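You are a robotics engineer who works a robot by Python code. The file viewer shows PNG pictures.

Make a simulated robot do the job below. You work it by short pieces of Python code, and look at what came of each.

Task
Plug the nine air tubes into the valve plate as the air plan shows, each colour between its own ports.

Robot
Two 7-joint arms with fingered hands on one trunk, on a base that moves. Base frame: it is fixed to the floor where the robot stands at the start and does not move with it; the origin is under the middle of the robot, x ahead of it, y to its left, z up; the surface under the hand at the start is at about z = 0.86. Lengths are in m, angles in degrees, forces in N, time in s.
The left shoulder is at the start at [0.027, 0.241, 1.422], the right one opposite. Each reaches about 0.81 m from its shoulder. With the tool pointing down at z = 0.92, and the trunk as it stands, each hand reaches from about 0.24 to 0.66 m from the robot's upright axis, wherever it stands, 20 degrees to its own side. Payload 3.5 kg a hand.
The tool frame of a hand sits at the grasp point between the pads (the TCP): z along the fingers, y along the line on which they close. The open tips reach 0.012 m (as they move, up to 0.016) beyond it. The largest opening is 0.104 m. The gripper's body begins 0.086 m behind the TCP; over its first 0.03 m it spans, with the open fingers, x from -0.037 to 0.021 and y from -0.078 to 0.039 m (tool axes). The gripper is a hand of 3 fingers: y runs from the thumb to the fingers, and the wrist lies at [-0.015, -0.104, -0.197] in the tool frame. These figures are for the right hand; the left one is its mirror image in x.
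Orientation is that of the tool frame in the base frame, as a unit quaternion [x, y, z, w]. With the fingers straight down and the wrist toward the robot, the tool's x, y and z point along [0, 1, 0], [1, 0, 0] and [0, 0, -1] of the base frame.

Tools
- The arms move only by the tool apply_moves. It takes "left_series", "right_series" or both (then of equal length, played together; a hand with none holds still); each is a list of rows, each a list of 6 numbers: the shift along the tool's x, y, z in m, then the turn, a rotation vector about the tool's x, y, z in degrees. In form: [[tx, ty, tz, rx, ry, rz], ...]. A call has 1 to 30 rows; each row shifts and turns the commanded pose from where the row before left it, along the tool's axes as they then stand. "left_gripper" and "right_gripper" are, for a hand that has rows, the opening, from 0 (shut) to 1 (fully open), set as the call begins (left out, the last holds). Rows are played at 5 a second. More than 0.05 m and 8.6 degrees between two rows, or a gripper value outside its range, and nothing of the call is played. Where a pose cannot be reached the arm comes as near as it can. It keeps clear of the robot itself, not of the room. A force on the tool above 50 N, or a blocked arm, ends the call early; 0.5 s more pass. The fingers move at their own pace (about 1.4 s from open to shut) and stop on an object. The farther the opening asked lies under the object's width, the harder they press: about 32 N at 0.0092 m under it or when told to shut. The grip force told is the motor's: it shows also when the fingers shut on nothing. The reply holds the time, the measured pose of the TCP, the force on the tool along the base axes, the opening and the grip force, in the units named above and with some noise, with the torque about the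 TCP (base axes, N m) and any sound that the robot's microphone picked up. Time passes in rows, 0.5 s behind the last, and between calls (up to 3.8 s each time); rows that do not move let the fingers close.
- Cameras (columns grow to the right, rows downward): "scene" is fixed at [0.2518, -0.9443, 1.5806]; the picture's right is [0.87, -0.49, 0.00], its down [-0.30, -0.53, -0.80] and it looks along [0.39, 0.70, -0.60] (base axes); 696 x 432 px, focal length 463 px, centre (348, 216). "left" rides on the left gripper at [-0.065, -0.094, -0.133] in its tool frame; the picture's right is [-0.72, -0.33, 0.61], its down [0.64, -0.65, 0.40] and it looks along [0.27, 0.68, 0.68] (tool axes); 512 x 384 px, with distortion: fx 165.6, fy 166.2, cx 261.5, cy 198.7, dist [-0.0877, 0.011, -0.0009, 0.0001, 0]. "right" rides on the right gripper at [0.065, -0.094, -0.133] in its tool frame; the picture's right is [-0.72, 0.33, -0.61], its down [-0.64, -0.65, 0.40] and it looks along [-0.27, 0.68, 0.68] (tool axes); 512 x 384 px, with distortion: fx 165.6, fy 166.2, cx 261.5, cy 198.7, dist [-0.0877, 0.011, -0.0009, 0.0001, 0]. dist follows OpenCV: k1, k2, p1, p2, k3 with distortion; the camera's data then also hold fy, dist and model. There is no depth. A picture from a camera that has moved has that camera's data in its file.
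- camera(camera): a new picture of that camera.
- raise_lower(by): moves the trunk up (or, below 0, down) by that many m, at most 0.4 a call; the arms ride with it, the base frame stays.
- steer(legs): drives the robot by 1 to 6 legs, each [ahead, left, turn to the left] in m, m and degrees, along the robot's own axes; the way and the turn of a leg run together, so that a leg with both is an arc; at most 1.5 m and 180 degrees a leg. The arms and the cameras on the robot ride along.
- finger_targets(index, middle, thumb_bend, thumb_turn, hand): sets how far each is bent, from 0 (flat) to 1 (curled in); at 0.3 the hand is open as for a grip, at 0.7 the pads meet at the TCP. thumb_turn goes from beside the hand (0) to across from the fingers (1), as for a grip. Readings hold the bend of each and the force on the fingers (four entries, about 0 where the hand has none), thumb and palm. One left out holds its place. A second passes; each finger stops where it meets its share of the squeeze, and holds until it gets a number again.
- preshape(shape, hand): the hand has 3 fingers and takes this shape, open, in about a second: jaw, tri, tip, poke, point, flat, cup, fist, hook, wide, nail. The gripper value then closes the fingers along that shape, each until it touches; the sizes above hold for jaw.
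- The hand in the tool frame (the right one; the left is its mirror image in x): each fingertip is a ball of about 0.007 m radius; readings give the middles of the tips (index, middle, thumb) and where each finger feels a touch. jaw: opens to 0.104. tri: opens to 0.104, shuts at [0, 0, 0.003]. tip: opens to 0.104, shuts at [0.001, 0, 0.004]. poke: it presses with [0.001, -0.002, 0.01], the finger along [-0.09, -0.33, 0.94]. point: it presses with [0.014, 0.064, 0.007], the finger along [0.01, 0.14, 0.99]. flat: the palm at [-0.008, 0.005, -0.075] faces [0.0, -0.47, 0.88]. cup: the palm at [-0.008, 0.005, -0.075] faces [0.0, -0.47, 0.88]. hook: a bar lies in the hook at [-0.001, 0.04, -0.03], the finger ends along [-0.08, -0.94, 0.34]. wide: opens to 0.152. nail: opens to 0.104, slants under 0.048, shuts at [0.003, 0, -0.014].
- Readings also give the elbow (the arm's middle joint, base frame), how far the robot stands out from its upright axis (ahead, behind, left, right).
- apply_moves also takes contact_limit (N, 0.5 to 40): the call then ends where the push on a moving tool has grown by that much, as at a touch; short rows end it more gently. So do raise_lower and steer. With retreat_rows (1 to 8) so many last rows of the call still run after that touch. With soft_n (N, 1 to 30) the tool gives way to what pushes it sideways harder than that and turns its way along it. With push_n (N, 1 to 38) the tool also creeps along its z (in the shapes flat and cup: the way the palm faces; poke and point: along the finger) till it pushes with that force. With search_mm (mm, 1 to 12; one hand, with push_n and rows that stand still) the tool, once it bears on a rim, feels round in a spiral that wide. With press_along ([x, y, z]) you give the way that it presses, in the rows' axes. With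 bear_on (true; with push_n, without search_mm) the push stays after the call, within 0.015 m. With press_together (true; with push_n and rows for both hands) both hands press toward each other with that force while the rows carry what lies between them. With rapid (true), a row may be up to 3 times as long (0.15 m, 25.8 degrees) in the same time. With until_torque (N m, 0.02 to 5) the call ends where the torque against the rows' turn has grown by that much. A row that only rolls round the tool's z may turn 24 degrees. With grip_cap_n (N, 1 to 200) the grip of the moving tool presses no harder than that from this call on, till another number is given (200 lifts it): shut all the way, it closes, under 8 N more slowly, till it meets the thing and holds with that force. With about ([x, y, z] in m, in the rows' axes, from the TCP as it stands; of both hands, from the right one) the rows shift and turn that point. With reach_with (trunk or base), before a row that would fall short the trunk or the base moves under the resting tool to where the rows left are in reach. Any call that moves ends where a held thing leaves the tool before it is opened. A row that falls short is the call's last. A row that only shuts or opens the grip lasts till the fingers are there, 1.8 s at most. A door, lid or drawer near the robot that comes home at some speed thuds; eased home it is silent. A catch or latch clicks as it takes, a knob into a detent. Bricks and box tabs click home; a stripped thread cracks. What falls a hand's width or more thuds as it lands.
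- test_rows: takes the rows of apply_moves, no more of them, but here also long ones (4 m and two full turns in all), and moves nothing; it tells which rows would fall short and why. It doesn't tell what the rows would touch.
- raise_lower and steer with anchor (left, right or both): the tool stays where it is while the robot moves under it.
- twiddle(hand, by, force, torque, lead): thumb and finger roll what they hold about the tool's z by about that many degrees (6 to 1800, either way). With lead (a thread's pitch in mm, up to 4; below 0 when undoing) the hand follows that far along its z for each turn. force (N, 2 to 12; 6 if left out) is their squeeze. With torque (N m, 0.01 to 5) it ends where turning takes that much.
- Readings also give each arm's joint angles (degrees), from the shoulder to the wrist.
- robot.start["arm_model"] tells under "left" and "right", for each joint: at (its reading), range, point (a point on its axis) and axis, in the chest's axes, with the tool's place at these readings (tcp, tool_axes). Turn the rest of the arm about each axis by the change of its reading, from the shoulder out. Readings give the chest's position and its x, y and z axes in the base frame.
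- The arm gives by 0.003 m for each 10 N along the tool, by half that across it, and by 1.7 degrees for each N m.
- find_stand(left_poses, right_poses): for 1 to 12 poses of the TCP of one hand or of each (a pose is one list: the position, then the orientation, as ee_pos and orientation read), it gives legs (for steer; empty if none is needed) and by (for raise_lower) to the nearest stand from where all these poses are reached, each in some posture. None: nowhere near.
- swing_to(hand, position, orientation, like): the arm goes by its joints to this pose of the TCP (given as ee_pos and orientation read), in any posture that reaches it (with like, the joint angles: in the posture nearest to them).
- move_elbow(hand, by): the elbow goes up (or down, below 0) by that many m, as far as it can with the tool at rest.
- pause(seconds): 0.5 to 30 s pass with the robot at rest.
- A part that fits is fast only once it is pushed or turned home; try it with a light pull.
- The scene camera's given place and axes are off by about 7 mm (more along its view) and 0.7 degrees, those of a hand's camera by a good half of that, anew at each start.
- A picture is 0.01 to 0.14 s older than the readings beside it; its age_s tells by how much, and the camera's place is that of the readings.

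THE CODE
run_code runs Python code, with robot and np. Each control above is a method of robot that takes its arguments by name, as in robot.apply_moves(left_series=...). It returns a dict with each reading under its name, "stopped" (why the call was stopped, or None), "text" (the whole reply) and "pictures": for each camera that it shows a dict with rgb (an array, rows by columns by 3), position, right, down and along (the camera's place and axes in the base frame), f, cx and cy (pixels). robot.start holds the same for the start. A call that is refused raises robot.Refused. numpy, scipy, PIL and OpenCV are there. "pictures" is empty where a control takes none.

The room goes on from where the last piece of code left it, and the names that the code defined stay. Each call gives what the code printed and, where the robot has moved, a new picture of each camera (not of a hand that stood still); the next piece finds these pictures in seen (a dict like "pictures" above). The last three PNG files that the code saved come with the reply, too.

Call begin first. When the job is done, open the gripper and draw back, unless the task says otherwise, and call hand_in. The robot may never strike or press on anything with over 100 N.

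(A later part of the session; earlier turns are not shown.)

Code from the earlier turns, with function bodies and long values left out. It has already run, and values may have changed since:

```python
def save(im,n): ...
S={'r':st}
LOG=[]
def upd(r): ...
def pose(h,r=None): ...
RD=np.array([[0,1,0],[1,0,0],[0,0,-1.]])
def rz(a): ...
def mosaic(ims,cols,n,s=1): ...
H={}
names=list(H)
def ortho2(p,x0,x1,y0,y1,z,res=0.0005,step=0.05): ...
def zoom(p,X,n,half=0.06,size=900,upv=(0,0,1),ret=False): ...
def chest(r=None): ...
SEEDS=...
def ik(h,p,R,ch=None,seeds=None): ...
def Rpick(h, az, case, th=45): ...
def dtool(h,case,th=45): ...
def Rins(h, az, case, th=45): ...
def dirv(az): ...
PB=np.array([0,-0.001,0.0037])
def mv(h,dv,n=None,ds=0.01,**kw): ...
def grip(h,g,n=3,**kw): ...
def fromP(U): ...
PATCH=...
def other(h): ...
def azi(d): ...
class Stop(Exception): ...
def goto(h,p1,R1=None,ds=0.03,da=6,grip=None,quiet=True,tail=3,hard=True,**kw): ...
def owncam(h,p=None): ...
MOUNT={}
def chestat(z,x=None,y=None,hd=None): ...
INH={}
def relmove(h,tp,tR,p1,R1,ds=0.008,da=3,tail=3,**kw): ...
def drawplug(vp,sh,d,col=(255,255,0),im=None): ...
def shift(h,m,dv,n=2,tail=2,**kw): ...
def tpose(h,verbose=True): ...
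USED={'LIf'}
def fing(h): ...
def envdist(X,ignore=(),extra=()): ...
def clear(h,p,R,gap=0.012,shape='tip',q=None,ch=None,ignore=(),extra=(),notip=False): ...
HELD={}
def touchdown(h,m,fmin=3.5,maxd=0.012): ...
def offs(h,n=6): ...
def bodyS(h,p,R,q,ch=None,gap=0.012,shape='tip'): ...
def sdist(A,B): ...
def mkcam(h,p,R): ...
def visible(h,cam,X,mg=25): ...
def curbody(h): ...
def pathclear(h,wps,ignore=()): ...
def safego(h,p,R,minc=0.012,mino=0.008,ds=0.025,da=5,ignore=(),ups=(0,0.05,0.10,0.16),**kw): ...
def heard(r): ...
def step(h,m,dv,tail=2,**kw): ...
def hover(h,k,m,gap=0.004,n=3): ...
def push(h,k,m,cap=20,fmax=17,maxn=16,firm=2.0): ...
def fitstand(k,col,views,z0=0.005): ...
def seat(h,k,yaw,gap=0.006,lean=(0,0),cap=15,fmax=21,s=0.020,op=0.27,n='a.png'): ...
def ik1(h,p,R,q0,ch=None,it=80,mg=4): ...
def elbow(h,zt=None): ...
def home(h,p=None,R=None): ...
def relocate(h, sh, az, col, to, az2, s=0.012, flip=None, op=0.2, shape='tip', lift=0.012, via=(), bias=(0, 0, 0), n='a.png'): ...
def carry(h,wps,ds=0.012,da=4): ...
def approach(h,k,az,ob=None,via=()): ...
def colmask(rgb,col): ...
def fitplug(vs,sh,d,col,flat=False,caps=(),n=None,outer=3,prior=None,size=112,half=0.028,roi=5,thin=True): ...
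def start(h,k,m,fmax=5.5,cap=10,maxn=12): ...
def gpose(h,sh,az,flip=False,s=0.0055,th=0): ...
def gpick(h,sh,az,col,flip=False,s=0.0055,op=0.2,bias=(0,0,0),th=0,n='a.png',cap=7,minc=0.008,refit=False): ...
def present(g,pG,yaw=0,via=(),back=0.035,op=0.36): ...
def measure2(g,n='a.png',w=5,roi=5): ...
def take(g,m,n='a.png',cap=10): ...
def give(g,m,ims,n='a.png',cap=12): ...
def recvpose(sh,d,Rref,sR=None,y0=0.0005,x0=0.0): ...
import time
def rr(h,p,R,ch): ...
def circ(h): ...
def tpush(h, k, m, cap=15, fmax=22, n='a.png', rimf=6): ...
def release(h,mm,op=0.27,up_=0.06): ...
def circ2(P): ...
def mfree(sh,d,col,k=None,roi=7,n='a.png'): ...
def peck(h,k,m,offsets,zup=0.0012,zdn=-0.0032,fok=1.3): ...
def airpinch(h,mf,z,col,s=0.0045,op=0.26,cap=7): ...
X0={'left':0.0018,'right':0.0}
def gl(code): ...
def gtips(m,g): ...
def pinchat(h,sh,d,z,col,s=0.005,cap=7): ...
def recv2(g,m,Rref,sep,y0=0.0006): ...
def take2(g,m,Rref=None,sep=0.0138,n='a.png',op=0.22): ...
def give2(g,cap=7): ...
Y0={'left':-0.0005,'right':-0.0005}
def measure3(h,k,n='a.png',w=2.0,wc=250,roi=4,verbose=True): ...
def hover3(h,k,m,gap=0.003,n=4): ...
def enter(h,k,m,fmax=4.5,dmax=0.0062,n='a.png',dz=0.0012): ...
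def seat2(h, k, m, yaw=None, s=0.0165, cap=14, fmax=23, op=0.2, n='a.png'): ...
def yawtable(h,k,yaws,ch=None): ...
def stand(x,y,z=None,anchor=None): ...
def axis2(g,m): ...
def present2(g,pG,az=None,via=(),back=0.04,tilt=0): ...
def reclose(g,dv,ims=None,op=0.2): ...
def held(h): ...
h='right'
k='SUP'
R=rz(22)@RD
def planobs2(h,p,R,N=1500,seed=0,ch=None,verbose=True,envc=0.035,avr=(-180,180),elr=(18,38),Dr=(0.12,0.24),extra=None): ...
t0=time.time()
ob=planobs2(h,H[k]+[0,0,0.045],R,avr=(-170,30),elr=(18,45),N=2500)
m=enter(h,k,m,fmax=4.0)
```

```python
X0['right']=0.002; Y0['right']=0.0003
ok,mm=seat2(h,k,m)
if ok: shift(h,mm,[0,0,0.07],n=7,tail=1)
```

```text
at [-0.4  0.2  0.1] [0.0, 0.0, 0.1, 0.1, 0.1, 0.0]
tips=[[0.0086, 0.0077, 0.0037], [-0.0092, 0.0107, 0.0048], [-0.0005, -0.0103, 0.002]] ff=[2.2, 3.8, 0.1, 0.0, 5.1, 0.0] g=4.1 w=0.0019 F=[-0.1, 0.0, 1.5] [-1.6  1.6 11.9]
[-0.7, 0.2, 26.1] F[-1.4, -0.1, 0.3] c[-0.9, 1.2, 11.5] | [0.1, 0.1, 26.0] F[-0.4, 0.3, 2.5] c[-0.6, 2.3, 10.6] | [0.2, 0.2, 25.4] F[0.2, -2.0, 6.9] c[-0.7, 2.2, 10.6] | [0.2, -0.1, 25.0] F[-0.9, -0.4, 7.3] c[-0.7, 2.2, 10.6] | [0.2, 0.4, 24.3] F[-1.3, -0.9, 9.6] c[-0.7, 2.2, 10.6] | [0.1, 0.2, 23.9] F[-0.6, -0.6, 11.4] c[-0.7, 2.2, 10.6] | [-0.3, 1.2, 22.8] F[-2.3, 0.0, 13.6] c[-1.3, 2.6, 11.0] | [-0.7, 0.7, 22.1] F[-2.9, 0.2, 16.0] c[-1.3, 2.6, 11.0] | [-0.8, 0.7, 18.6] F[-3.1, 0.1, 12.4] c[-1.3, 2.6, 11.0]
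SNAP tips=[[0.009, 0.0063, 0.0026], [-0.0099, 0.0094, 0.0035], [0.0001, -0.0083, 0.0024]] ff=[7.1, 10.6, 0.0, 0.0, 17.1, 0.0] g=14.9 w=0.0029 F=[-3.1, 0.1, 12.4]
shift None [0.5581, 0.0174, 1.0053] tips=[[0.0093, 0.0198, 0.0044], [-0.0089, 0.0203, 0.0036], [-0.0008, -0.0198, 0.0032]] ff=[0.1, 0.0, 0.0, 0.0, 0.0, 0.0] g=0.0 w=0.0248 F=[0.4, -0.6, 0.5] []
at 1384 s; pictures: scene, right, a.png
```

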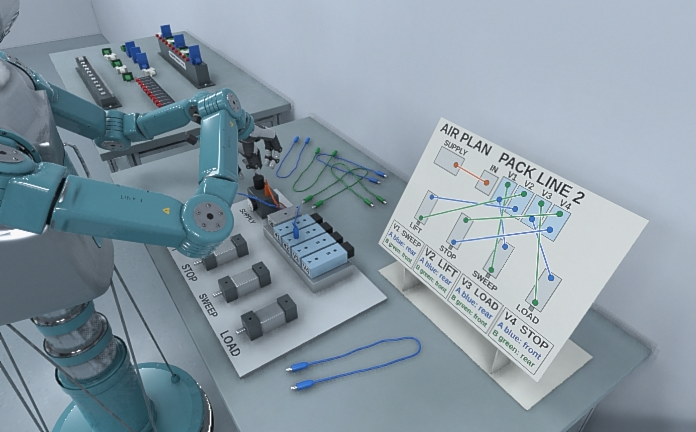

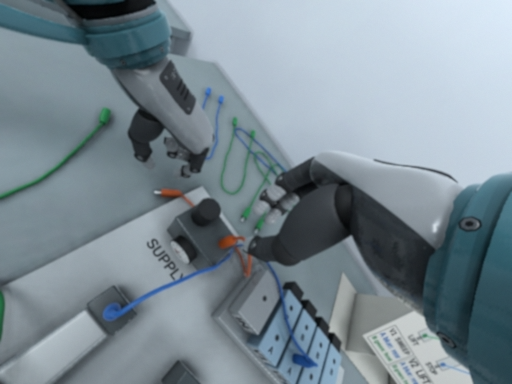

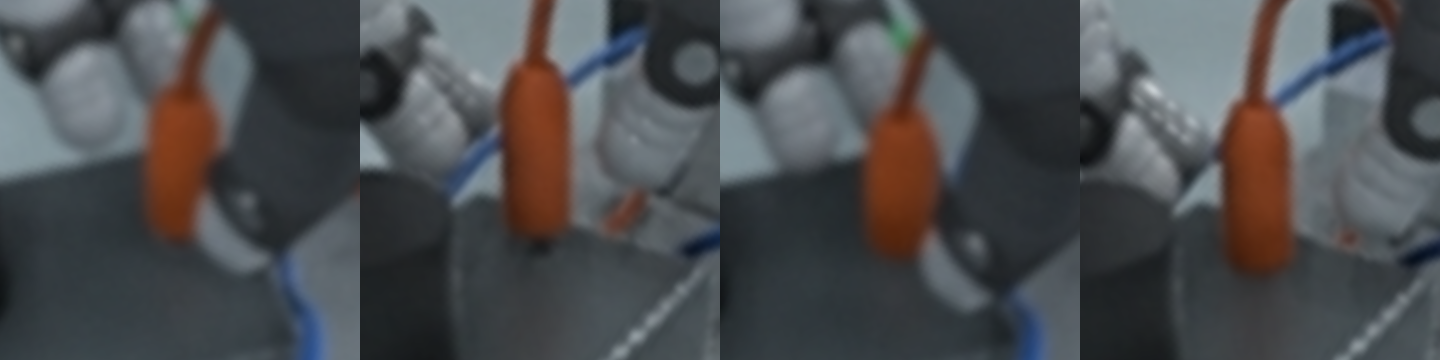

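```python
X0['right']=0.0025
pl,Rl=pose('left'); goto('left',pl+[0.0,0.02,0.08],Rl)
ql=tpose('left')['qa']; qr=tpose('right')['qa']
a_=ortho2(ql,0.45,0.72,-0.08,0.24,0.858,0.0005); b_=ortho2(qr,0.45,0.72,-0.08,0.24,0.858,0.0005)
mosaic([a_,b_],2,'a.png')
```

```text
pnp left 17/18 res 0.10 tcp shift mm [ 0.61 -0.99 -0.05] rot [-0.05 -0.04 -0.05]
pnp right 11/11 res 0.06 tcp shift mm [ 0.46  0.17 -0.15] rot [ 0.03 -0.04  0.08]
at 1386 s; pictures: scene, left, a.png
```

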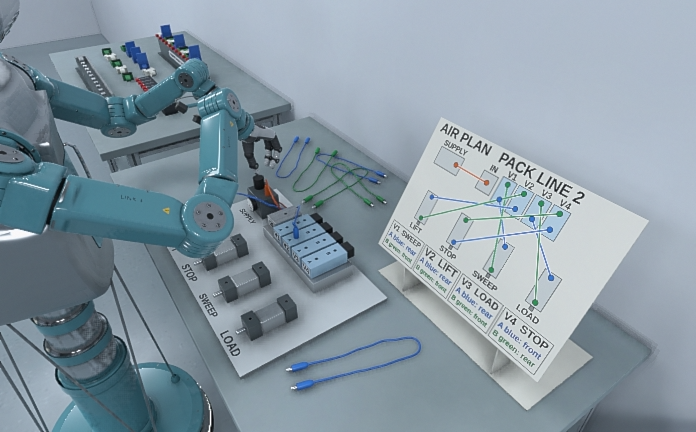

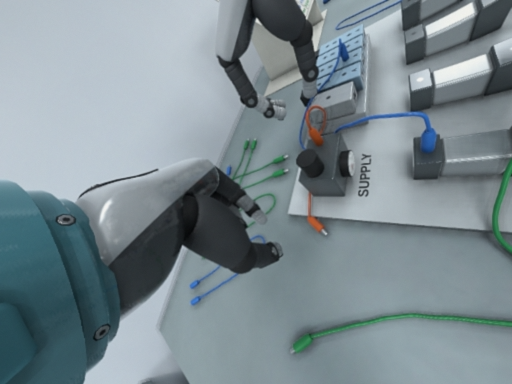

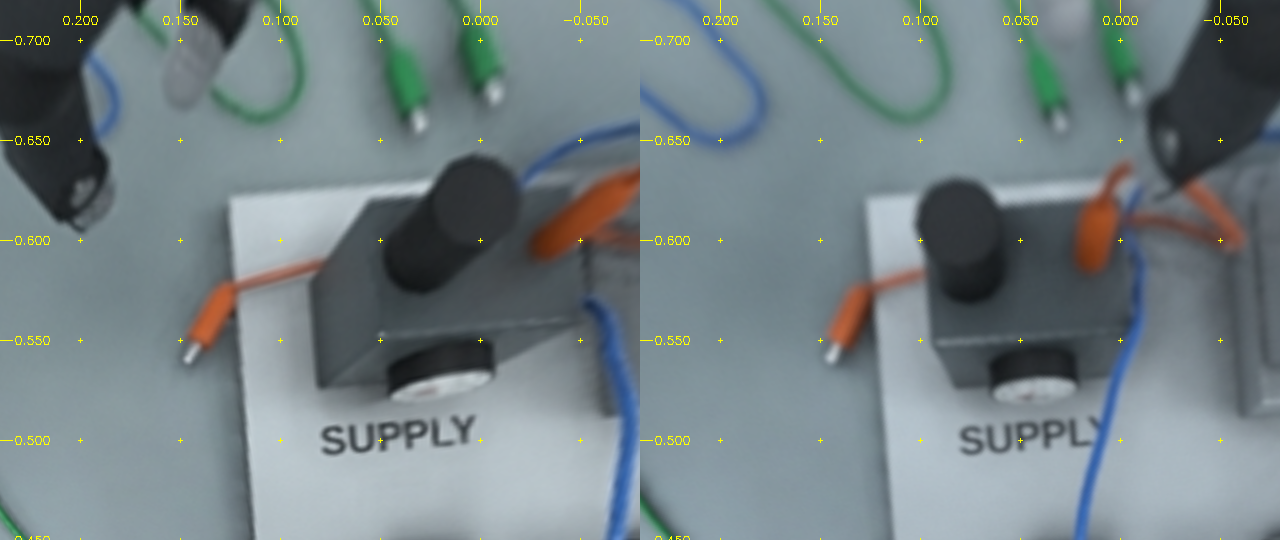

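```python
def sweep(h,p0,pts,yaw,z=0.8642,minc=0.004):
    R=rz(yaw)@RD
    if S['r'][h+'_shape']!='tip': upd(robot.preshape(shape='tip',hand=h))
    grip(h,0.0,4,grip_cap_n=4); off=R@[X0[h],-0.001,0]
    p=np.r_[p0,z]-off; safego(h,p+[0,0,0.035],R)
    m=tpose(h,False); relmove(h,m['tp'],m['tR'],p+[0,0,0.012],R)
    m=tpose(h,False); r=relmove(h,m['tp'],m['tR'],p,R,ds=0.004,contact_limit=4)
    if r['stopped']: raise Stop('touched')
    for p1 in pts:
        m=tpose(h,False); r=relmove(h,m['tp'],m['tR'],np.r_[p1,z]-off,R,ds=0.005,contact_limit=5,tail=1)
        if r['stopped']: break
    mv(h,[0,0,0.04]); 
pr_,Rr=pose('right'); goto('right',pr_+[-0.05,-0.16,0.06],rz(50)@RD)
sweep('left',(0.531,0.1335),[(0.556,0.150),(0.563,0.160)],-5)
goto('left',pose('left')[0]+[0.02,0.03,0.04])
ql=tpose('left')['qa']; save(ortho2(ql,0.48,0.68,0.05,0.25,0.856,0.0003),'a.png')
```

```text
pnp: few 1
at 1400 s; pictures: scene, right, left, a.png
```

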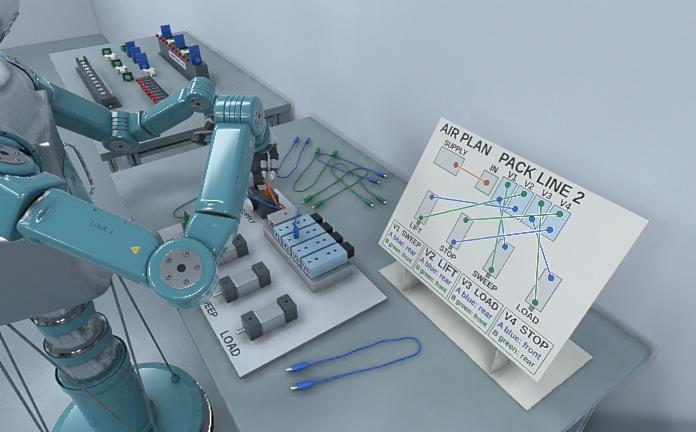

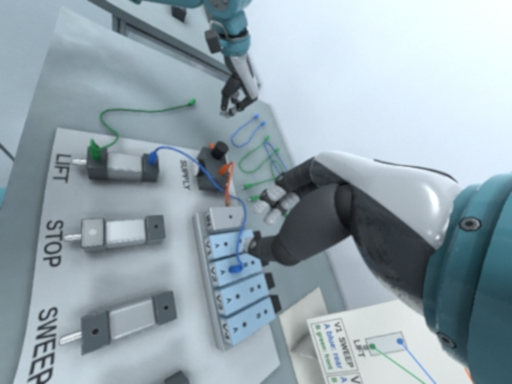

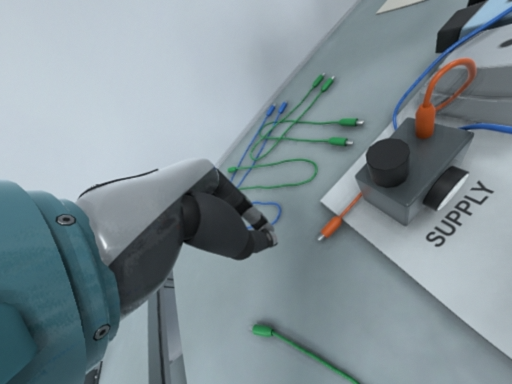

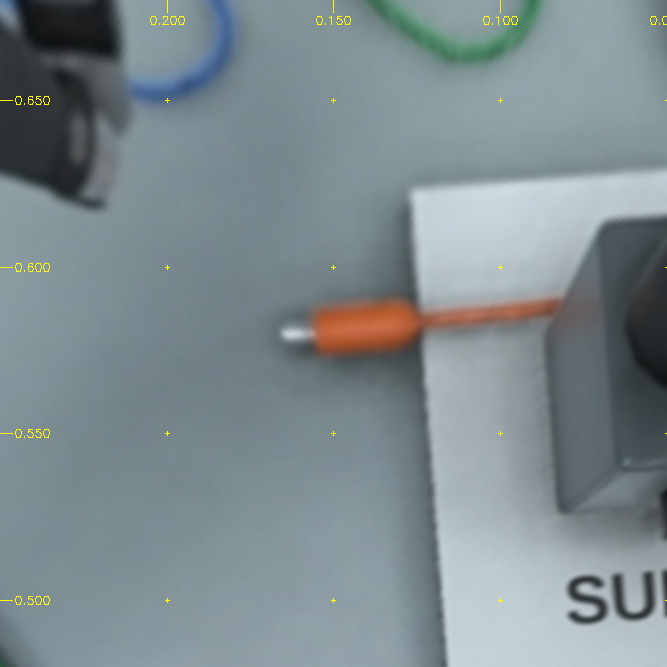

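```python
def gpick2(h,sh,az,col,s=0.0055,th=-17,slope=0,op=0.2,cap=7,minc=0.006,refit=True,n='a.png',flip=False):
    sh=np.array(sh,float); case=1 if flip else 2
    dv=lambda az:dirv(az)*np.cos(np.radians(slope))+[0,0,-np.sin(np.radians(slope))]
    def gp(sh,az):
        R=Rpick(h,az,case,th); return sh+[0,0,0.0025]-s*dirv(az)-R@(PB+[X0[h],0,0]),R
    p,R=gp(sh,az)
    if S['r'][h+'_shape']!='tip': upd(robot.preshape(shape='tip',hand=h))
    grip(h,op,grip_cap_n=200); ims=[]
    if refit:
        off=0.025*R[:,1]+0.025*np.sign(MOUNT[h][0][0])*-R[:,0]*np.array([1,1,0])
        safego(h,p+off+[0,0,0.04],R,minc=minc)
        m=tpose(h,False); s2,d2,rms,ims=fitplug([m['qa']],sh,dv(az),col,flat=True,roi=7); print('refit',s2,round(azi(d2),1),'rms %.2f'%rms,'pnp',m['qa']['npnp'])
        if rms>0.25 or np.linalg.norm(s2-sh)>0.02: mosaic(ims,1,n); raise Stop('bad fit')
        sh,az=s2,azi(d2); p,R=gp(sh,az)
        print('clear',clear(h,p,R,0.104*op+0.003,ignore=('table',)))
        relmove(h,m['tp'],m['tR'],p+[0,0,0.035],R,ds=0.012)
    else: safego(h,p+[0,0,0.04],R,minc=minc)
    m=tpose(h,False); relmove(h,m['tp'],m['tR'],p+[0,0,0.014],R)
    m=tpose(h,False); relmove(h,m['tp'],m['tR'],p+[0,0,0.004],R,tail=2,ds=0.004)
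    ok=touchdown(h,m,maxd=0.014); m=tpose(h,False); print('touch',ok,np.round((m['tp']-p)*1e3,1),S['r'][h+'_finger forces'],S['r'][h+'_force'])
    ims.append(drawplug(zoom(m['qa'],p,None,0.035,400),sh,dv(az))); mosaic(ims,3,n)
    if m['tp'][2]-p[2]>0.0035 or not ok: raise Stop('stopped high')
    grip(h,0.0,8,grip_cap_n=5); mv(h,[0,0,0.018],ds=0.004); grip(h,0.0,2,grip_cap_n=cap); print(fing(h))
    d=R.T@dv(az); th2=np.degrees(np.arcsin(d[2])); d=dtool(h,case,th2); nrm=np.array([-d[2],0,d[0]])*np.sign(d[0])
    INH[h]=(PB+[X0[h],0,0]+s*d+0.0022*nrm,d); HELD[h]=dict(case=case,th=th2,col=col)
    ims.append(drawplug(zoom(owncam(h),PB-0.008*d,None,0.03,400,upv=(0,0,-1)),*INH[h])); mosaic(ims,3,n)
    if not held(h): raise Stop('not held')
    offs(h,3)
gpick2('left',[0.580,0.155,0.8565],96,'o',th=-26,slope=10)
```

```text
refit [0.579  0.1528 0.8565] 91.1 rms 0.12 pnp 0
clear (14.9, 'tip', 'plate')
touch True [-0.4  0.6  0.2] [0.1, 0.1, 0.1, 0.0, 3.8, 0.0] [-0.8, -0.1, 3.5]
tips=[[-0.0007, 0.0108, 0.0042], [0.0083, -0.0041, -0.054], [-0.0013, -0.0126, 0.0028]] ff=[3.3, 0.1, 0.0, 0.1, 3.3, 0.0] g=2.5 w=0.0081 F=[0.5, 0.4, 0.5]
contact offset mm (index,thumb) [0.  0.5] plug offset ~0.5 gap 23.0 Tn [3.9 4.5] Cn [3.8 4.1] Ty [ 6.  -5.8] [3.2, 0.0, 0.1, 0.0, 3.3, 0.0]
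at 1415 s; pictures: scene, left, a.png
```

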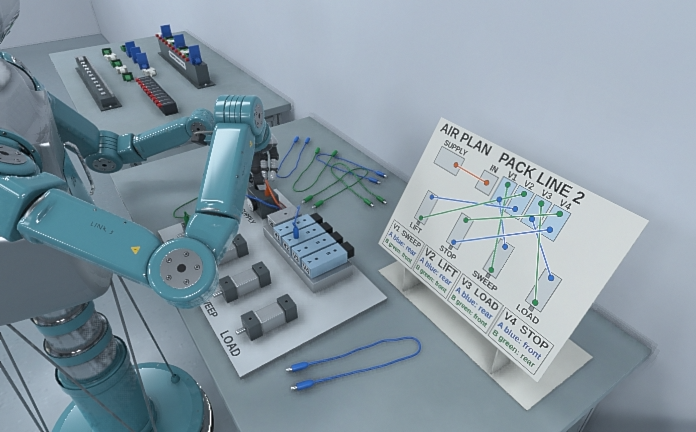

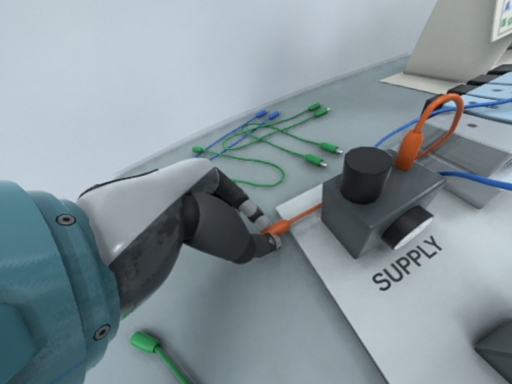

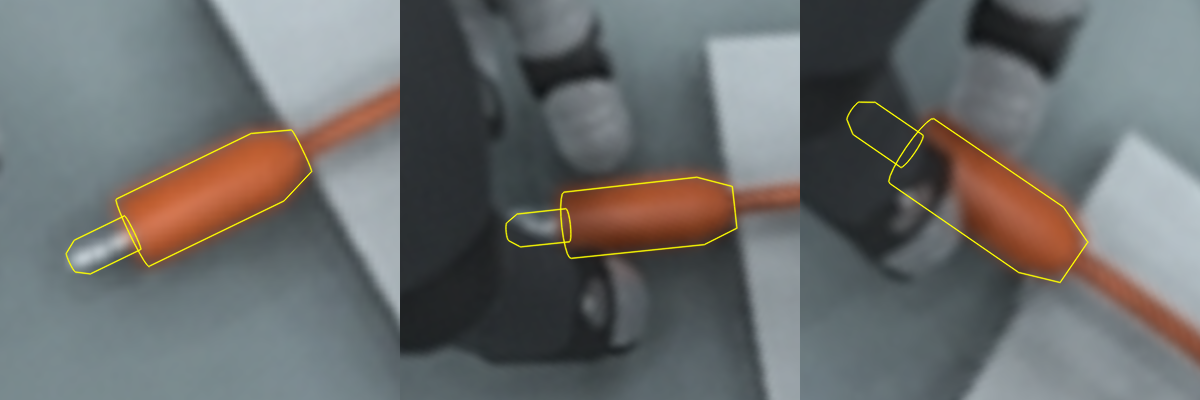

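```python
r=grip('left',0.0,5,grip_cap_n=8); print(fing('left')); print([x for x in r['text'].split('\n') if not x.startswith(('left_','right_'))])
for l in LOG[-8:]: print(l['time'],l['left_finger forces'],l['left_finger_force'],l['left_fingertips'],l['left_bend'])
```

```text
tips=[[-0.0007, 0.0108, 0.0042], [0.0083, -0.0041, -0.054], [-0.0025, -0.012, 0.0035]] ff=[4.1, 0.0, 0.0, 0.0, 4.2, 0.1] g=3.6 w=0.0078 F=[-0.6, -0.5, -0.6]
['time: 1416.1', "left joints allow a turn about the tool's z of: [100.0, -130.0]", 'trunk travel left (down, up): [-0.336, 0.418]', 'robot x, y, heading: [0.0295, 0.0294, -0.3]', 'stands out: [0.593, 0.24, 0.393, 0.51]', 'chest position: [0.0639, 0.0289, 1.2421]', 'chest axes: [[0.9949, -0.0016, -0.1005], [0.0016, 1.0, 0.0], [0.1005, -0.0002, 0.9949]]']
1409.6 [0.1, 0.1, 0.1, 0.0, 3.8, 0.0] 0.0 [[-0.0001, 0.0169, 0.0042], [0.0077, -0.0038, -0.0467], [-0.0013, -0.0182, 0.0027]] [0.61, 0.93, 0.62, 1.0]
1412.0 [5.6, 0.0, 0.0, 0.0, 7.4, 0.1] 4.8 [[-0.0006, 0.0119, 0.0043], [0.0075, -0.0032, -0.0563], [-0.0013, -0.0126, 0.0028]] [0.66, 1.0, 0.68, 1.0]
1413.4 [3.4, 0.1, 0.0, 0.0, 3.3, 0.1] 2.6 [[-0.0007, 0.0108, 0.0042], [0.0083, -0.0041, -0.054], [-0.0013, -0.0126, 0.0028]] [0.66, 0.97, 0.67, 1.0]
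1414.0 [3.3, 0.1, 0.0, 0.1, 3.3, 0.0] 2.5 [[-0.0007, 0.0108, 0.0042], [0.0083, -0.0041, -0.054], [-0.0013, -0.0126, 0.0028]] [0.66, 0.97, 0.67, 1.0]
1414.4 [3.3, 0.0, 0.1, 0.0, 3.3, 0.0] 3.2 [[-0.0007, 0.0108, 0.0042], [0.0083, -0.0041, -0.054], [-0.001, -0.0122, 0.0045]] [0.66, 0.97, 0.68, 1.0]
1414.7 [3.4, 0.0, 0.1, 0.0, 3.3, 0.0] 3.1 [[-0.0007, 0.0108, 0.0042], [0.0083, -0.0041, -0.054], [-0.001, -0.0122, 0.0045]] [0.66, 0.97, 0.68, 1.0]
1415.0 [3.2, 0.0, 0.1, 0.0, 3.3, 0.0] 2.9 [[-0.0007, 0.0108, 0.0042], [0.0083, -0.0041, -0.054], [-0.001, -0.0122, 0.0045]] [0.66, 0.97, 0.68, 1.0]
1416.1 [4.1, 0.0, 0.0, 0.0, 4.2, 0.1] 3.6 [[-0.0007, 0.0108, 0.0042], [0.0083, -0.0041, -0.054], [-0.0025, -0.012, 0.0035]] [0.66, 0.97, 0.67, 1.0]
at 1416 s; pictures: scene
```

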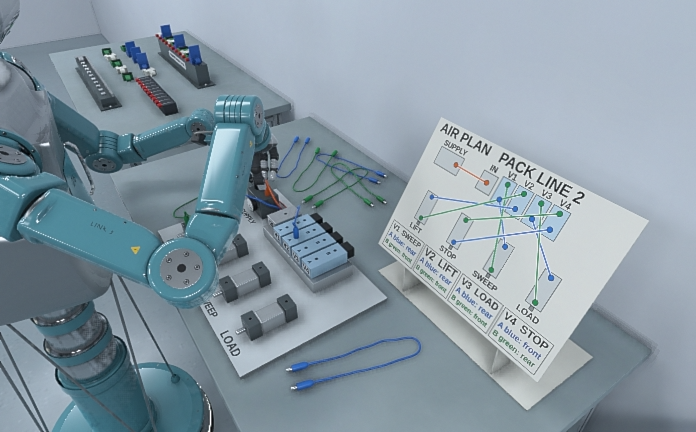

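```python
def firm(h,want=6.5,cap=8):
    for i in range(3):
        f=S['r'][h+'_finger forces'][4]
        if f>want-1.2: break
        cap=cap+min(3,want-f); grip(h,0.0,3,grip_cap_n=float(cap))
    print('firm',round(cap,1),fing(h))
firm('left')
pl,Rl=pose('left')
m=present2('left',[0.535,-0.005,1.035],via=[([0.585,0.13,0.95],Rl),([0.585,0.08,1.02],Rins('left',-100,2,30))])
```

```text
firm 13.5 tips=[[-0.0011, 0.0097, 0.0045], [0.0088, -0.0025, -0.058], [-0.0025, -0.012, 0.0035]] ff=[6.6, 0.0, 0.1, 0.0, 6.3, 0.0] g=5.7 w=0.0066 F=[1.0, -0.4, -0.6]
carried [6.0, 0.1, 0.0, 0.0, 5.5, 0.0] [-0.4, 0.4, -0.9]
pnp 5 7 rms 0.13 giver frame [ 5.8 -0.3  4.5] [ 0.918 -0.001 -0.396] | grip point in receiver frame [-0.9 -3.2 40.9] [-0.007  0.124  0.992]
tips=[[-0.0011, 0.0097, 0.0045], [0.0089, -0.0024, -0.0575], [-0.0022, -0.0122, 0.0044]] ff=[5.8, 0.0, 0.1, 0.0, 5.2, 0.0] g=6.4 w=0.0048 F=[1.1, 0.3, 0.0]
at 1430 s; pictures: scene, right, left, a.png
```

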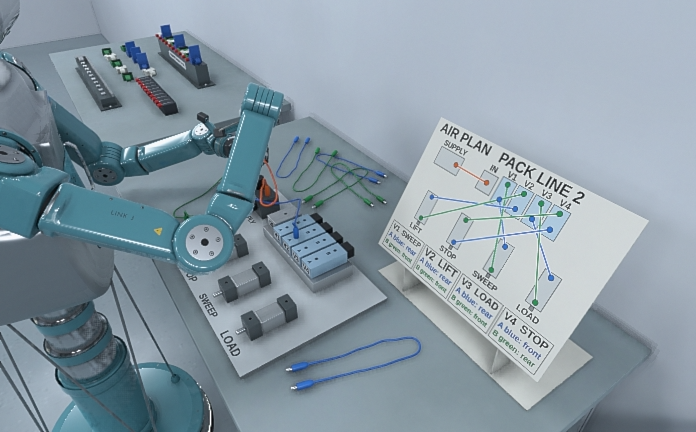

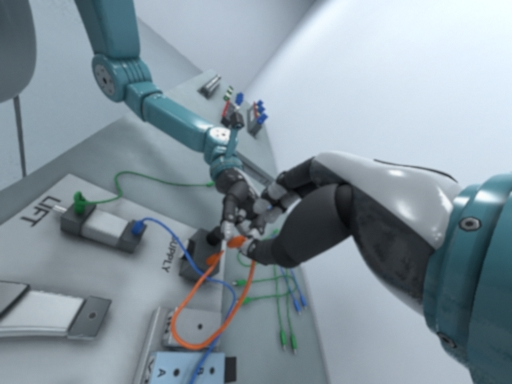

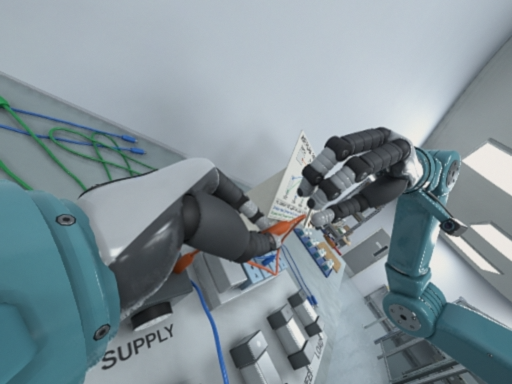

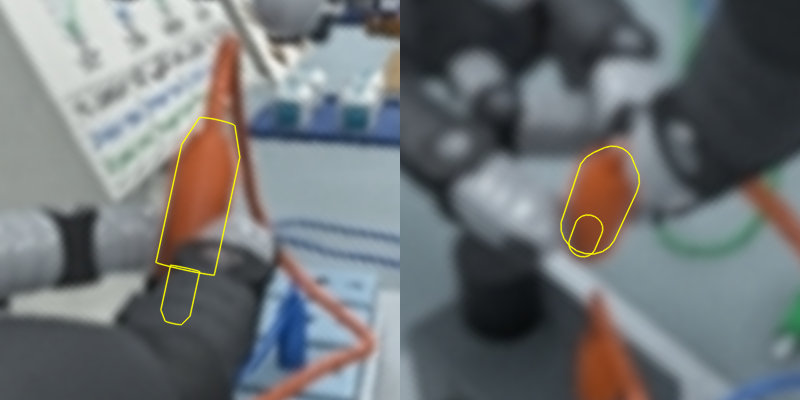

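```python
m,ims=take2('left',m,m['Rref']); print(S['r']['right_mean force'],S['r'].get('right_touch'))
```

```text
pnp 5 4 rms 0.13 giver frame [ 5.8 -0.3  4.1] [ 0.906  0.018 -0.423] | grip point in receiver frame [ 3.3  0.6 31.9] [-0.03   0.026  0.999]
at [-0.4  0.  -0.1] ff [0.1, 0.1, 0.0, 0.0, 0.1, 0.0] [5.8, 0.0, 0.0, 0.0, 5.3, 0.0]
recv tips=[[0.0081, 0.0106, 0.0043], [-0.0087, 0.0065, 0.004], [-0.0001, -0.0119, 0.0033]] ff=[1.6, 2.5, 0.0, 0.0, 3.6, 0.0] g=4.0 w=0.0052 F=[-0.1, 0.1, -0.4] [ 1.7  0.2 12.2]
giver tips=[[-0.0011, 0.0097, 0.0045], [0.0089, -0.0024, -0.0575], [-0.0018, -0.0116, 0.0025]] ff=[6.3, 0.0, 0.0, 0.0, 5.7, 0.0] g=6.1 w=0.0057 F=[-0.7, 0.3, 0.5]
[-0.03, -0.35, 0.09] [[0.0068, 0.0051, 0.0044], [-0.0044, 0.0042, 0.0044], [0.0012, -0.0055, 0.003]]
at 1439 s; pictures: scene, right, a.png
```

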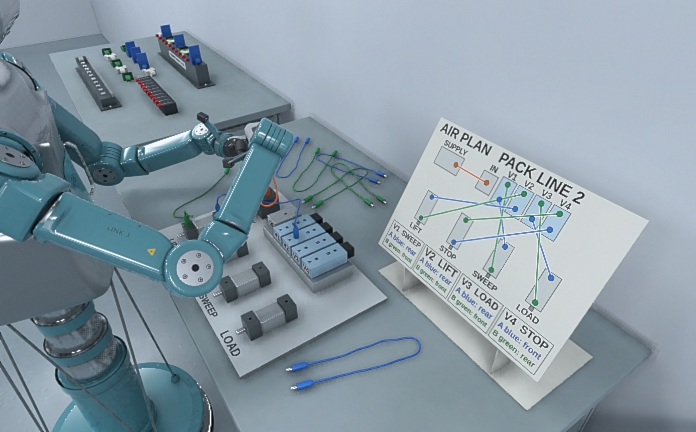

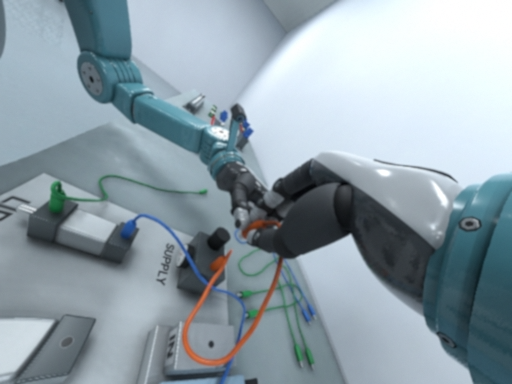

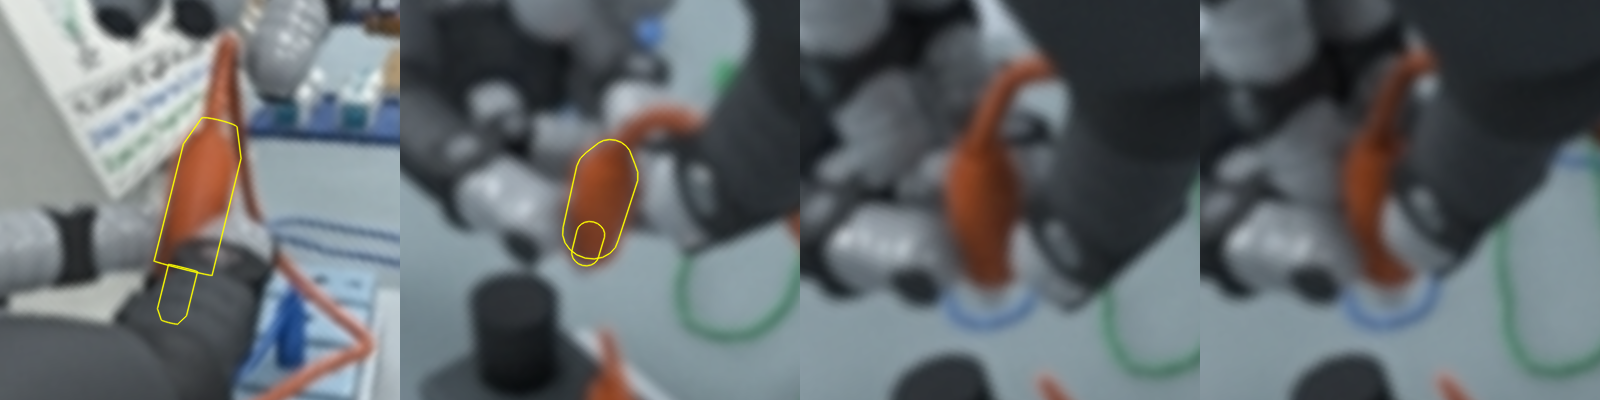

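```python
def toport(h,k,yaw,via=(),avr=None,elr=(18,40),seed=0):
    o=other(h); R=rz(yaw)@RD; p=H[k]+[0,0,0.05]-R@np.r_[INH[h][0][:2],0]
    avr=avr or ((-170,30) if o=='left' else (-30,170))
    ob=planobs2(h,H[k]+[0,0,0.045],R,avr=avr,elr=elr,N=1800,seed=seed)
    if ob is None: raise Stop('no observer')
    carry(h,list(via)+[(p+[0,0,0.035],R),(p,R)])
    safego(o,ob[0],ob[1])
    m=measure3(h,k,roi=6,n='a.png')
    if min(m['qa']['npnp'],m['qb']['npnp'])<4 or m['rms']>0.22: raise Stop('poor view')
    return hover3(h,k,m)
give2('left')
pl,Rl=pose('left'); goto('left',pl+[0,0.02,0.04],Rl,tail=0)
h='right';k='IN'
m=toport(h,k,45); print(fing(h))
```

```text
recv tips=[[0.0089, 0.0092, 0.0039], [-0.0091, 0.006, 0.0043], [0.0008, -0.0114, 0.0037]] ff=[3.6, 3.6, 0.0, 0.1, 6.5, 0.0] g=4.9 w=0.0008 F=[0.1, 0.2, 0.0] [ 1.2  0.3 11.7]
goto left p=[0.5491 0.0812 1.0771] F=[0.5, 0.6, -0.6] w=0.026 g=0.0 q=[30.4, 19.4, -15.7, 91.9, 98.6, -52.3, 26.1] stop=None err 4.0mm 0.2deg
obs score 0.413 av -74 (own 10) el 37 D 0.165 nf 7 margin 28 [0.6537 0.0146 0.9227] [ 0.2   0.11 -0.97] 174
carried [3.9, 3.8, 0.1, 0.0, 6.5, 0.0] [-0.7, 0.5, -1.1]
pnp 10 6 d [ 0.017 -0.05  -0.999] rms 0.131 inhand [ 3.  -0.4 24.4] [-0.053 -0.026  0.998] circ [ 1.2  0.5 11.7] tip-hole [ 2.5 -1.1 13.4]
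pnp 8 5 d [ 0.001  0.007 -1.   ] rms 0.133 inhand [ 3.3 -0.5 23.8] [-0.04  -0.02   0.999] circ [ 1.2  0.5 11.7] tip-hole [-0.5  1.   3.3]
pnp 8 4 d [-0.005 -0.005 -1.   ] rms 0.133 inhand [ 3.1 -0.6 24. ] [-0.043 -0.034  0.998] circ [ 1.2  0.5 11.7] tip-hole [-0.1 -0.7  2. ]
pnp 8 4 d [-0.002  0.005 -1.   ] rms 0.134 inhand [ 3.3 -0.5 23.9] [-0.038 -0.025  0.999] circ [ 1.2  0.5 11.7] tip-hole [-0.1 -0.4  2.2]
tips=[[0.0089, 0.0092, 0.0039], [-0.0091, 0.006, 0.0043], [0.0005, -0.0112, 0.0038]] ff=[4.0, 3.9, 0.0, 0.0, 6.6, 0.0] g=5.0 w=0.0008 F=[0.0, -0.2, 0.1]
at 1456 s; pictures: scene, right, left, a.png
```

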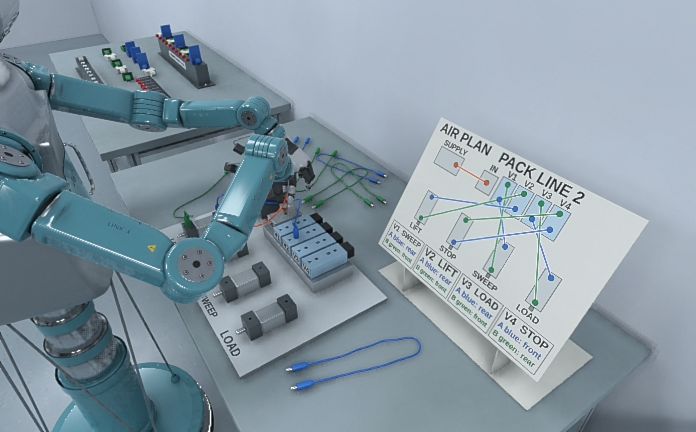

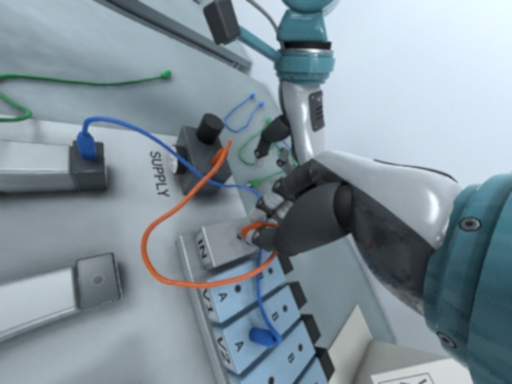

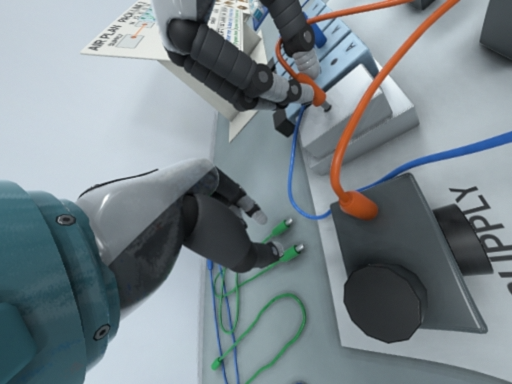

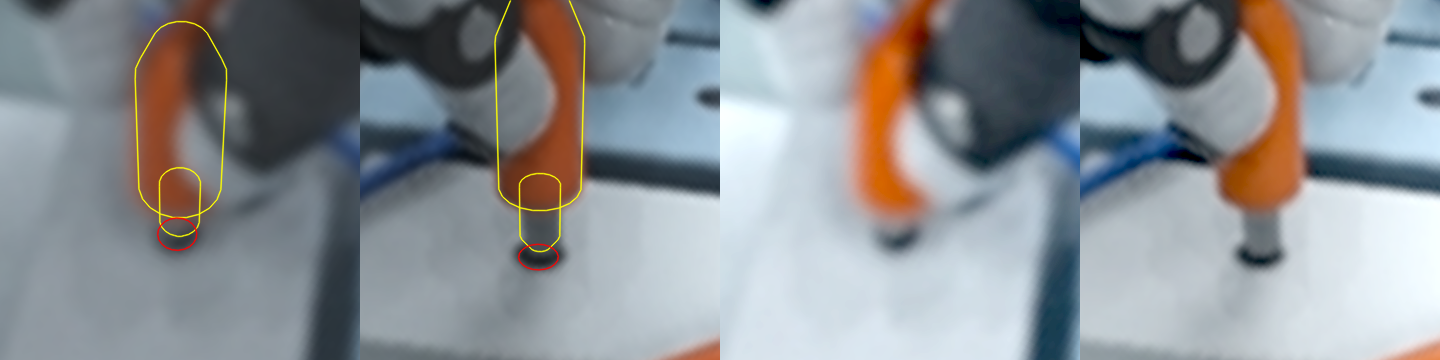

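```python
def finish(h,k,m,**kw):
    m=enter(h,k,m,fmax=4.0,n='b.png'); e=m['tip']-H[k]
    if e[2]>-0.0036 or np.linalg.norm(e[:2])>0.0018 or m['d'][2]>-0.99: raise Stop('not in')
    ok,mm=seat2(h,k,m,**kw)
    if not ok: raise Stop('no snap')
    shift(h,mm,[0,0,0.07],n=7,tail=1)
    return m
m=finish(h,k,m)
```

```text
[0.4, 0.6, 1.1] F[-0.1, 0.6, -0.7] | [0.3, 0.5, -0.0] F[-0.1, 0.3, -0.2] | [-0.1, -0.5, -1.0] F[0.6, 0.2, -0.3] | [0.1, -0.6, -1.9] F[0.1, -0.1, 0.8] | [-0.5, -0.1, -3.0] F[0.3, -0.5, 1.9] | [-0.0, 0.4, -3.9] F[0.4, -0.8, 3.0] | [-0.2, 0.4, -4.2] F[0.7, -0.9, 3.7] | [-0.2, 0.4, -4.2] F[0.6, -0.6, 4.3] []
tips=[[0.0089, 0.0092, 0.0039], [-0.008, 0.0062, 0.0041], [-0.0006, -0.0112, 0.0027]] ff=[5.0, 6.8, 0.1, 0.0, 9.4, 0.0] g=6.6 w=0.0014 F=[0.9, -0.4, 3.3] [ 1.8  0.1 11.5]
pnp 8 4 d [ 0.016 -0.027 -1.   ] rms 0.139 inhand [ 2.8 -0.4 23.1] [-0.072 -0.035  0.997] circ [ 1.8  0.1 11.5] tip-hole [ 0.4 -0.2 -3.5]
Traceback (most recent call last):
  File "code167", line 8, in <module>
    m=finish(h,k,m)
  File "code167", line 3, in finish
    if e[2]>-0.0036 or np.linalg.norm(e[:2])>0.0018 or m['d'][2]>-0.99: raise Stop('not in')
                                                                        ^^^^^^^^^^^^^^^^^^^^
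Stop: not in
at 1465 s; pictures: scene, right, b.png
```

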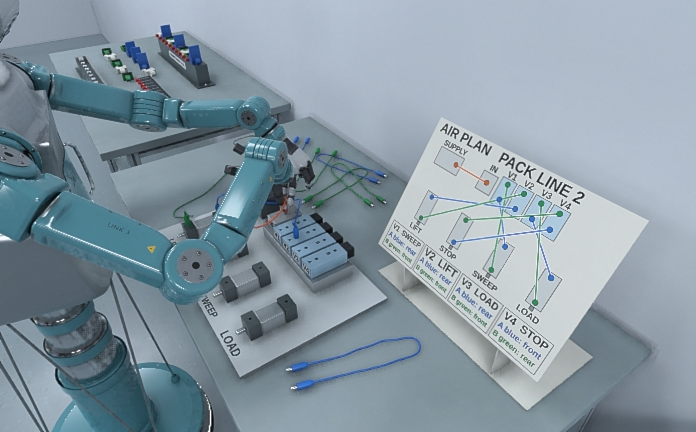

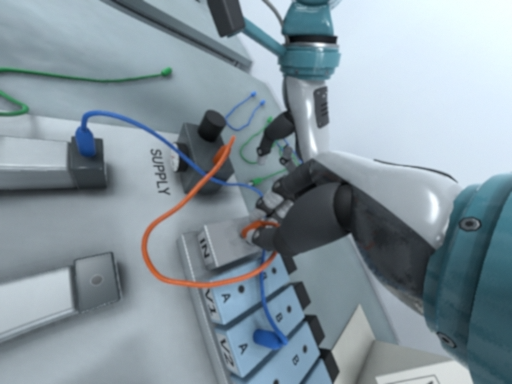

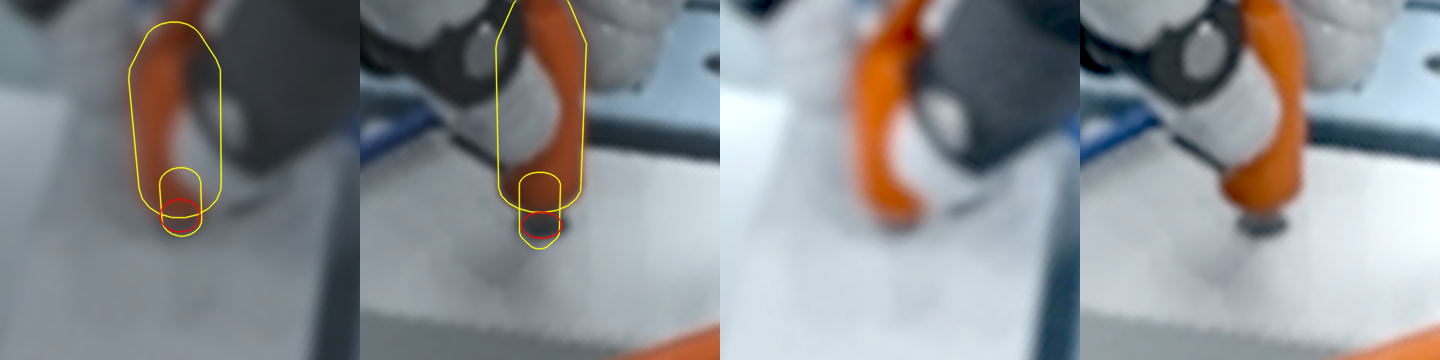

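```python
def finish(h,k,m,fmax=5.2,**kw):
    m=enter(h,k,m,fmax=fmax,n='b.png',dmax=0.0056); e=m['tip']-H[k]; S['m']=m
    if e[2]>-0.0036 or np.linalg.norm(e[:2])>0.0018 or m['d'][2]>-0.99: raise Stop('not in')
    ok,mm=seat2(h,k,m,**kw); S['mm']=mm
    if not ok: raise Stop('no snap')
    shift(h,mm,[0,0,0.07],n=7,tail=1)
    return m
m=finish(h,k,m,fmax=1.8)
```

```text
[0.7, -0.4, -5.4] F[0.2, 0.0, 1.4] | [1.1, -0.4, -5.9] F[-0.3, -0.1, 2.5] []
tips=[[0.0089, 0.0092, 0.0039], [-0.008, 0.0062, 0.0041], [-0.0006, -0.0112, 0.0027]] ff=[5.1, 6.3, 0.1, 0.0, 9.9, 0.0] g=7.6 w=0.0015 F=[0.3, -1.6, 6.5] [ 1.8  0.1 11.5]
pnp 8 5 d [ 0.001 -0.033 -0.999] rms 0.139 inhand [ 3.1 -0.8 23. ] [-0.067 -0.052  0.996] circ [ 1.8  0.1 11.5] tip-hole [ 0.4 -0.5 -5.7]
at [ 0.3  0.4 -0.2] [0.1, 0.0, 0.0, 0.0, 0.0, 0.0]
tips=[[0.0087, 0.0067, 0.0041], [-0.0072, 0.0095, 0.0046], [0.0007, -0.0122, 0.003]] ff=[2.1, 3.9, 0.0, 0.1, 5.0, 0.1] g=4.4 w=0.0037 F=[-0.4, 0.2, 0.6] [-0.8 -0.4 11.8]
[0.2, 0.5, 25.8] F[0.4, -0.9, -0.2] c[-1.5, 1.6, 11.4] | [0.3, 0.7, 25.5] F[0.6, -0.6, 2.7] c[-1.4, 0.8, 10.6] | [0.2, 1.2, 25.4] F[-2.0, -1.1, 6.1] c[-0.7, 1.3, 11.1] | [0.2, 1.2, 25.1] F[-1.1, -0.2, 8.2] c[-0.7, 1.3, 11.1] | [-0.1, 0.7, 24.5] F[-0.2, -0.1, 9.9] c[-0.7, 1.3, 11.1] | [0.1, 0.3, 23.4] F[-1.7, 0.3, 12.5] c[-0.7, 1.3, 11.1] | [-0.1, 0.7, 23.3] F[-2.2, 0.3, 14.0] c[-0.7, 1.3, 11.1] | [-0.6, 0.3, 19.1] F[-1.6, 0.0, 11.4] c[-0.7, 1.3, 11.1]
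SNAP tips=[[0.0091, 0.0065, 0.0047], [-0.0098, 0.0075, 0.0041], [-0.0003, -0.0098, 0.0031]] ff=[8.5, 8.5, 0.0, 0.0, 14.9, 0.1] g=14.1 w=0.002 F=[-1.6, 0.0, 11.4]
shift None [0.5661, -0.0839, 1.008] tips=[[0.0093, 0.0193, 0.0043], [-0.0079, 0.0188, 0.0041], [-0.0003, -0.02, 0.0028]] ff=[0.0, 0.1, 0.0, 0.1, 0.1, 0.0] g=0.0 w=0.0244 F=[-0.3, 0.7, -0.4] []
at 1482 s; pictures: scene, right, b.png, a.png
```

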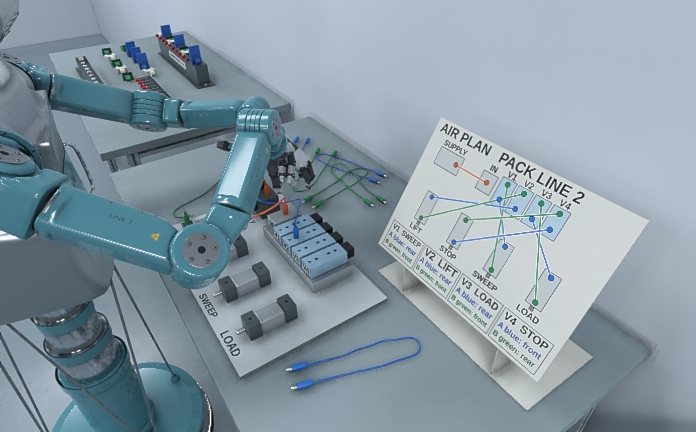

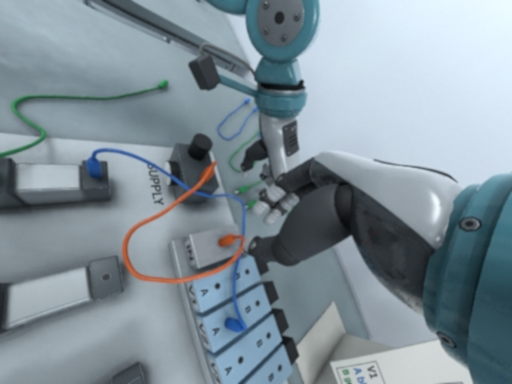

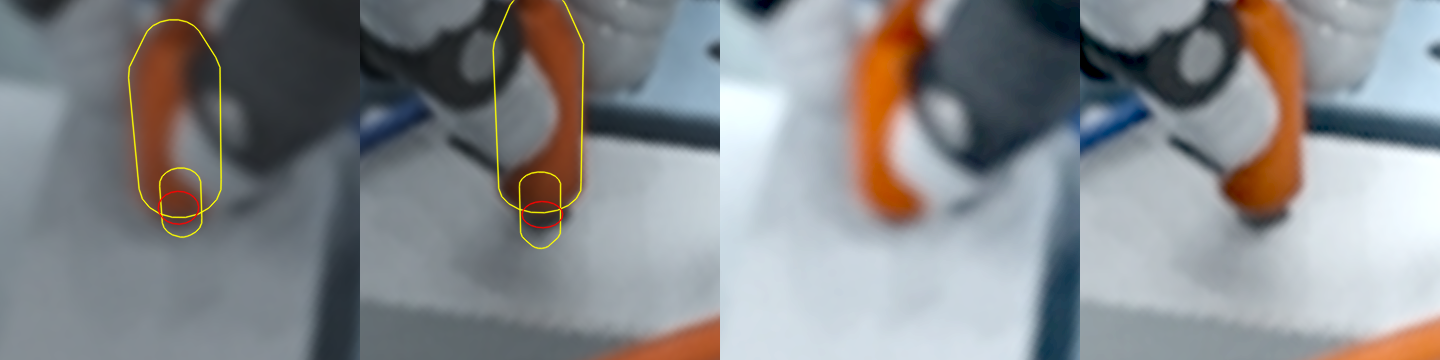

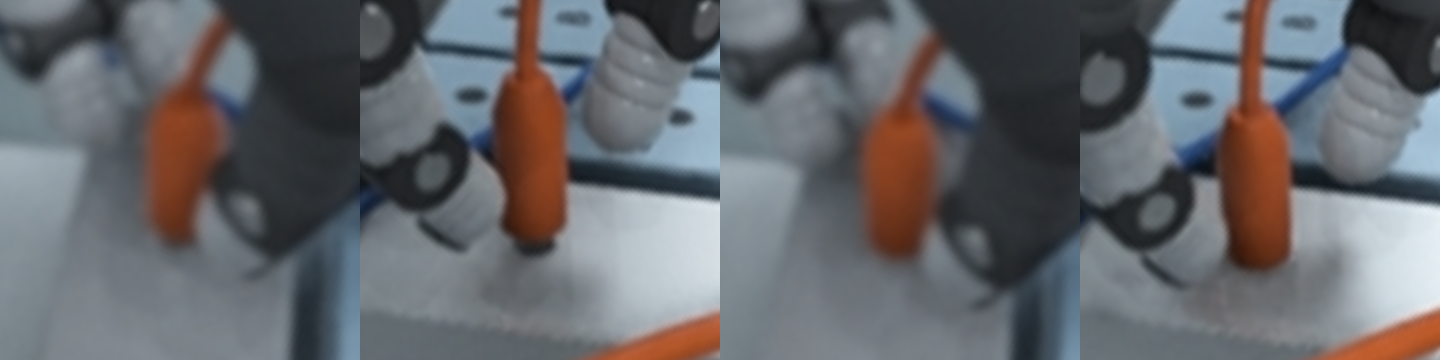

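```python
pr_,Rr=pose('right'); goto('right',pr_+[-0.04,-0.10,0.09],Rr)
pl,Rl=pose('left'); goto('left',pl+[0.01,0.03,0.1],Rl); goto('left',[0.66,0.2,1.06],rz(-20)@RD,hard=False)
def pickreach(h,sh,az,th,ch,flip=False):
    R=Rpick(h,az,1 if flip else 2,th); p=np.r_[sh,0.8624]; return rr(h,p,R,ch)
for z,x,y in [(1.24,0.03,0.03),(1.15,0.07,0.03),(1.15,0.07,0.12),(1.08,0.07,0.12),(1.03,0.06,0.12)]:
    ch=chestat(z,x,y,0)
    print((z,x,y),'B2',[pickreach('left',(0.80,0.39),42,t_,ch) for t_ in(0,-17)],'G2',[pickreach('left',(0.83,0.28),40,t_,ch) for t_ in(0,-17)])
for z,x,y in [(1.15,0.07,-0.05),(1.15,0.07,0.1),(1.08,0.07,0.1),(1.03,0.06,0.1)]:
    ch=chestat(z,x,y,0)
    print((z,x,y),'G4',[pickreach('right',(0.81,-0.075),-80,t_,ch) for t_ in(0,-17)],'B3',[pickreach('right',(0.89,0.01),-65,t_,ch) for t_ in(0,-17)],'G3 flip',[pickreach('left',(0.665,0.03),200,t_,ch,True) for t_ in(0,)],pickreach('right',(0.665,0.03),200,0,ch,True),pickreach('right',(0.665,0.03),200,0,ch,False))
ql=tpose('left')['qa']
save(ortho2(ql,0.58,0.96,-0.15,0.45,0.856,0.0006),'a.png')
```

```text
(1.24, 0.03, 0.03) B2 [-1, -1] G2 [-1, -1]
(1.15, 0.07, 0.03) B2 [-1, -1] G2 [-1, -1]
(1.15, 0.07, 0.12) B2 [-1, -1] G2 [-1, -1]
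(1.08, 0.07, 0.12) B2 [30, -1] G2 [-1, -1]
(1.03, 0.06, 0.12) B2 [33, -1] G2 [-1, -1]
(1.15, 0.07, -0.05) G4 [-1, -1] B3 [-1, -1] G3 flip [51] -1 -1
(1.15, 0.07, 0.1) G4 [32, 28] B3 [-1, -1] G3 flip [23] 26 -1
(1.08, 0.07, 0.1) G4 [44, 47] B3 [-1, -1] G3 flip [28] 36 12
(1.03, 0.06, 0.1) G4 [41, 47] B3 [-1, -1] G3 flip [29] 35 11
pnp left 4/4 res 0.09 tcp shift mm [-0.79 -0.63 -0.6 ] rot [ 0.    0.06 -0.02]
at 1487 s; pictures: scene, right, left, a.png
```

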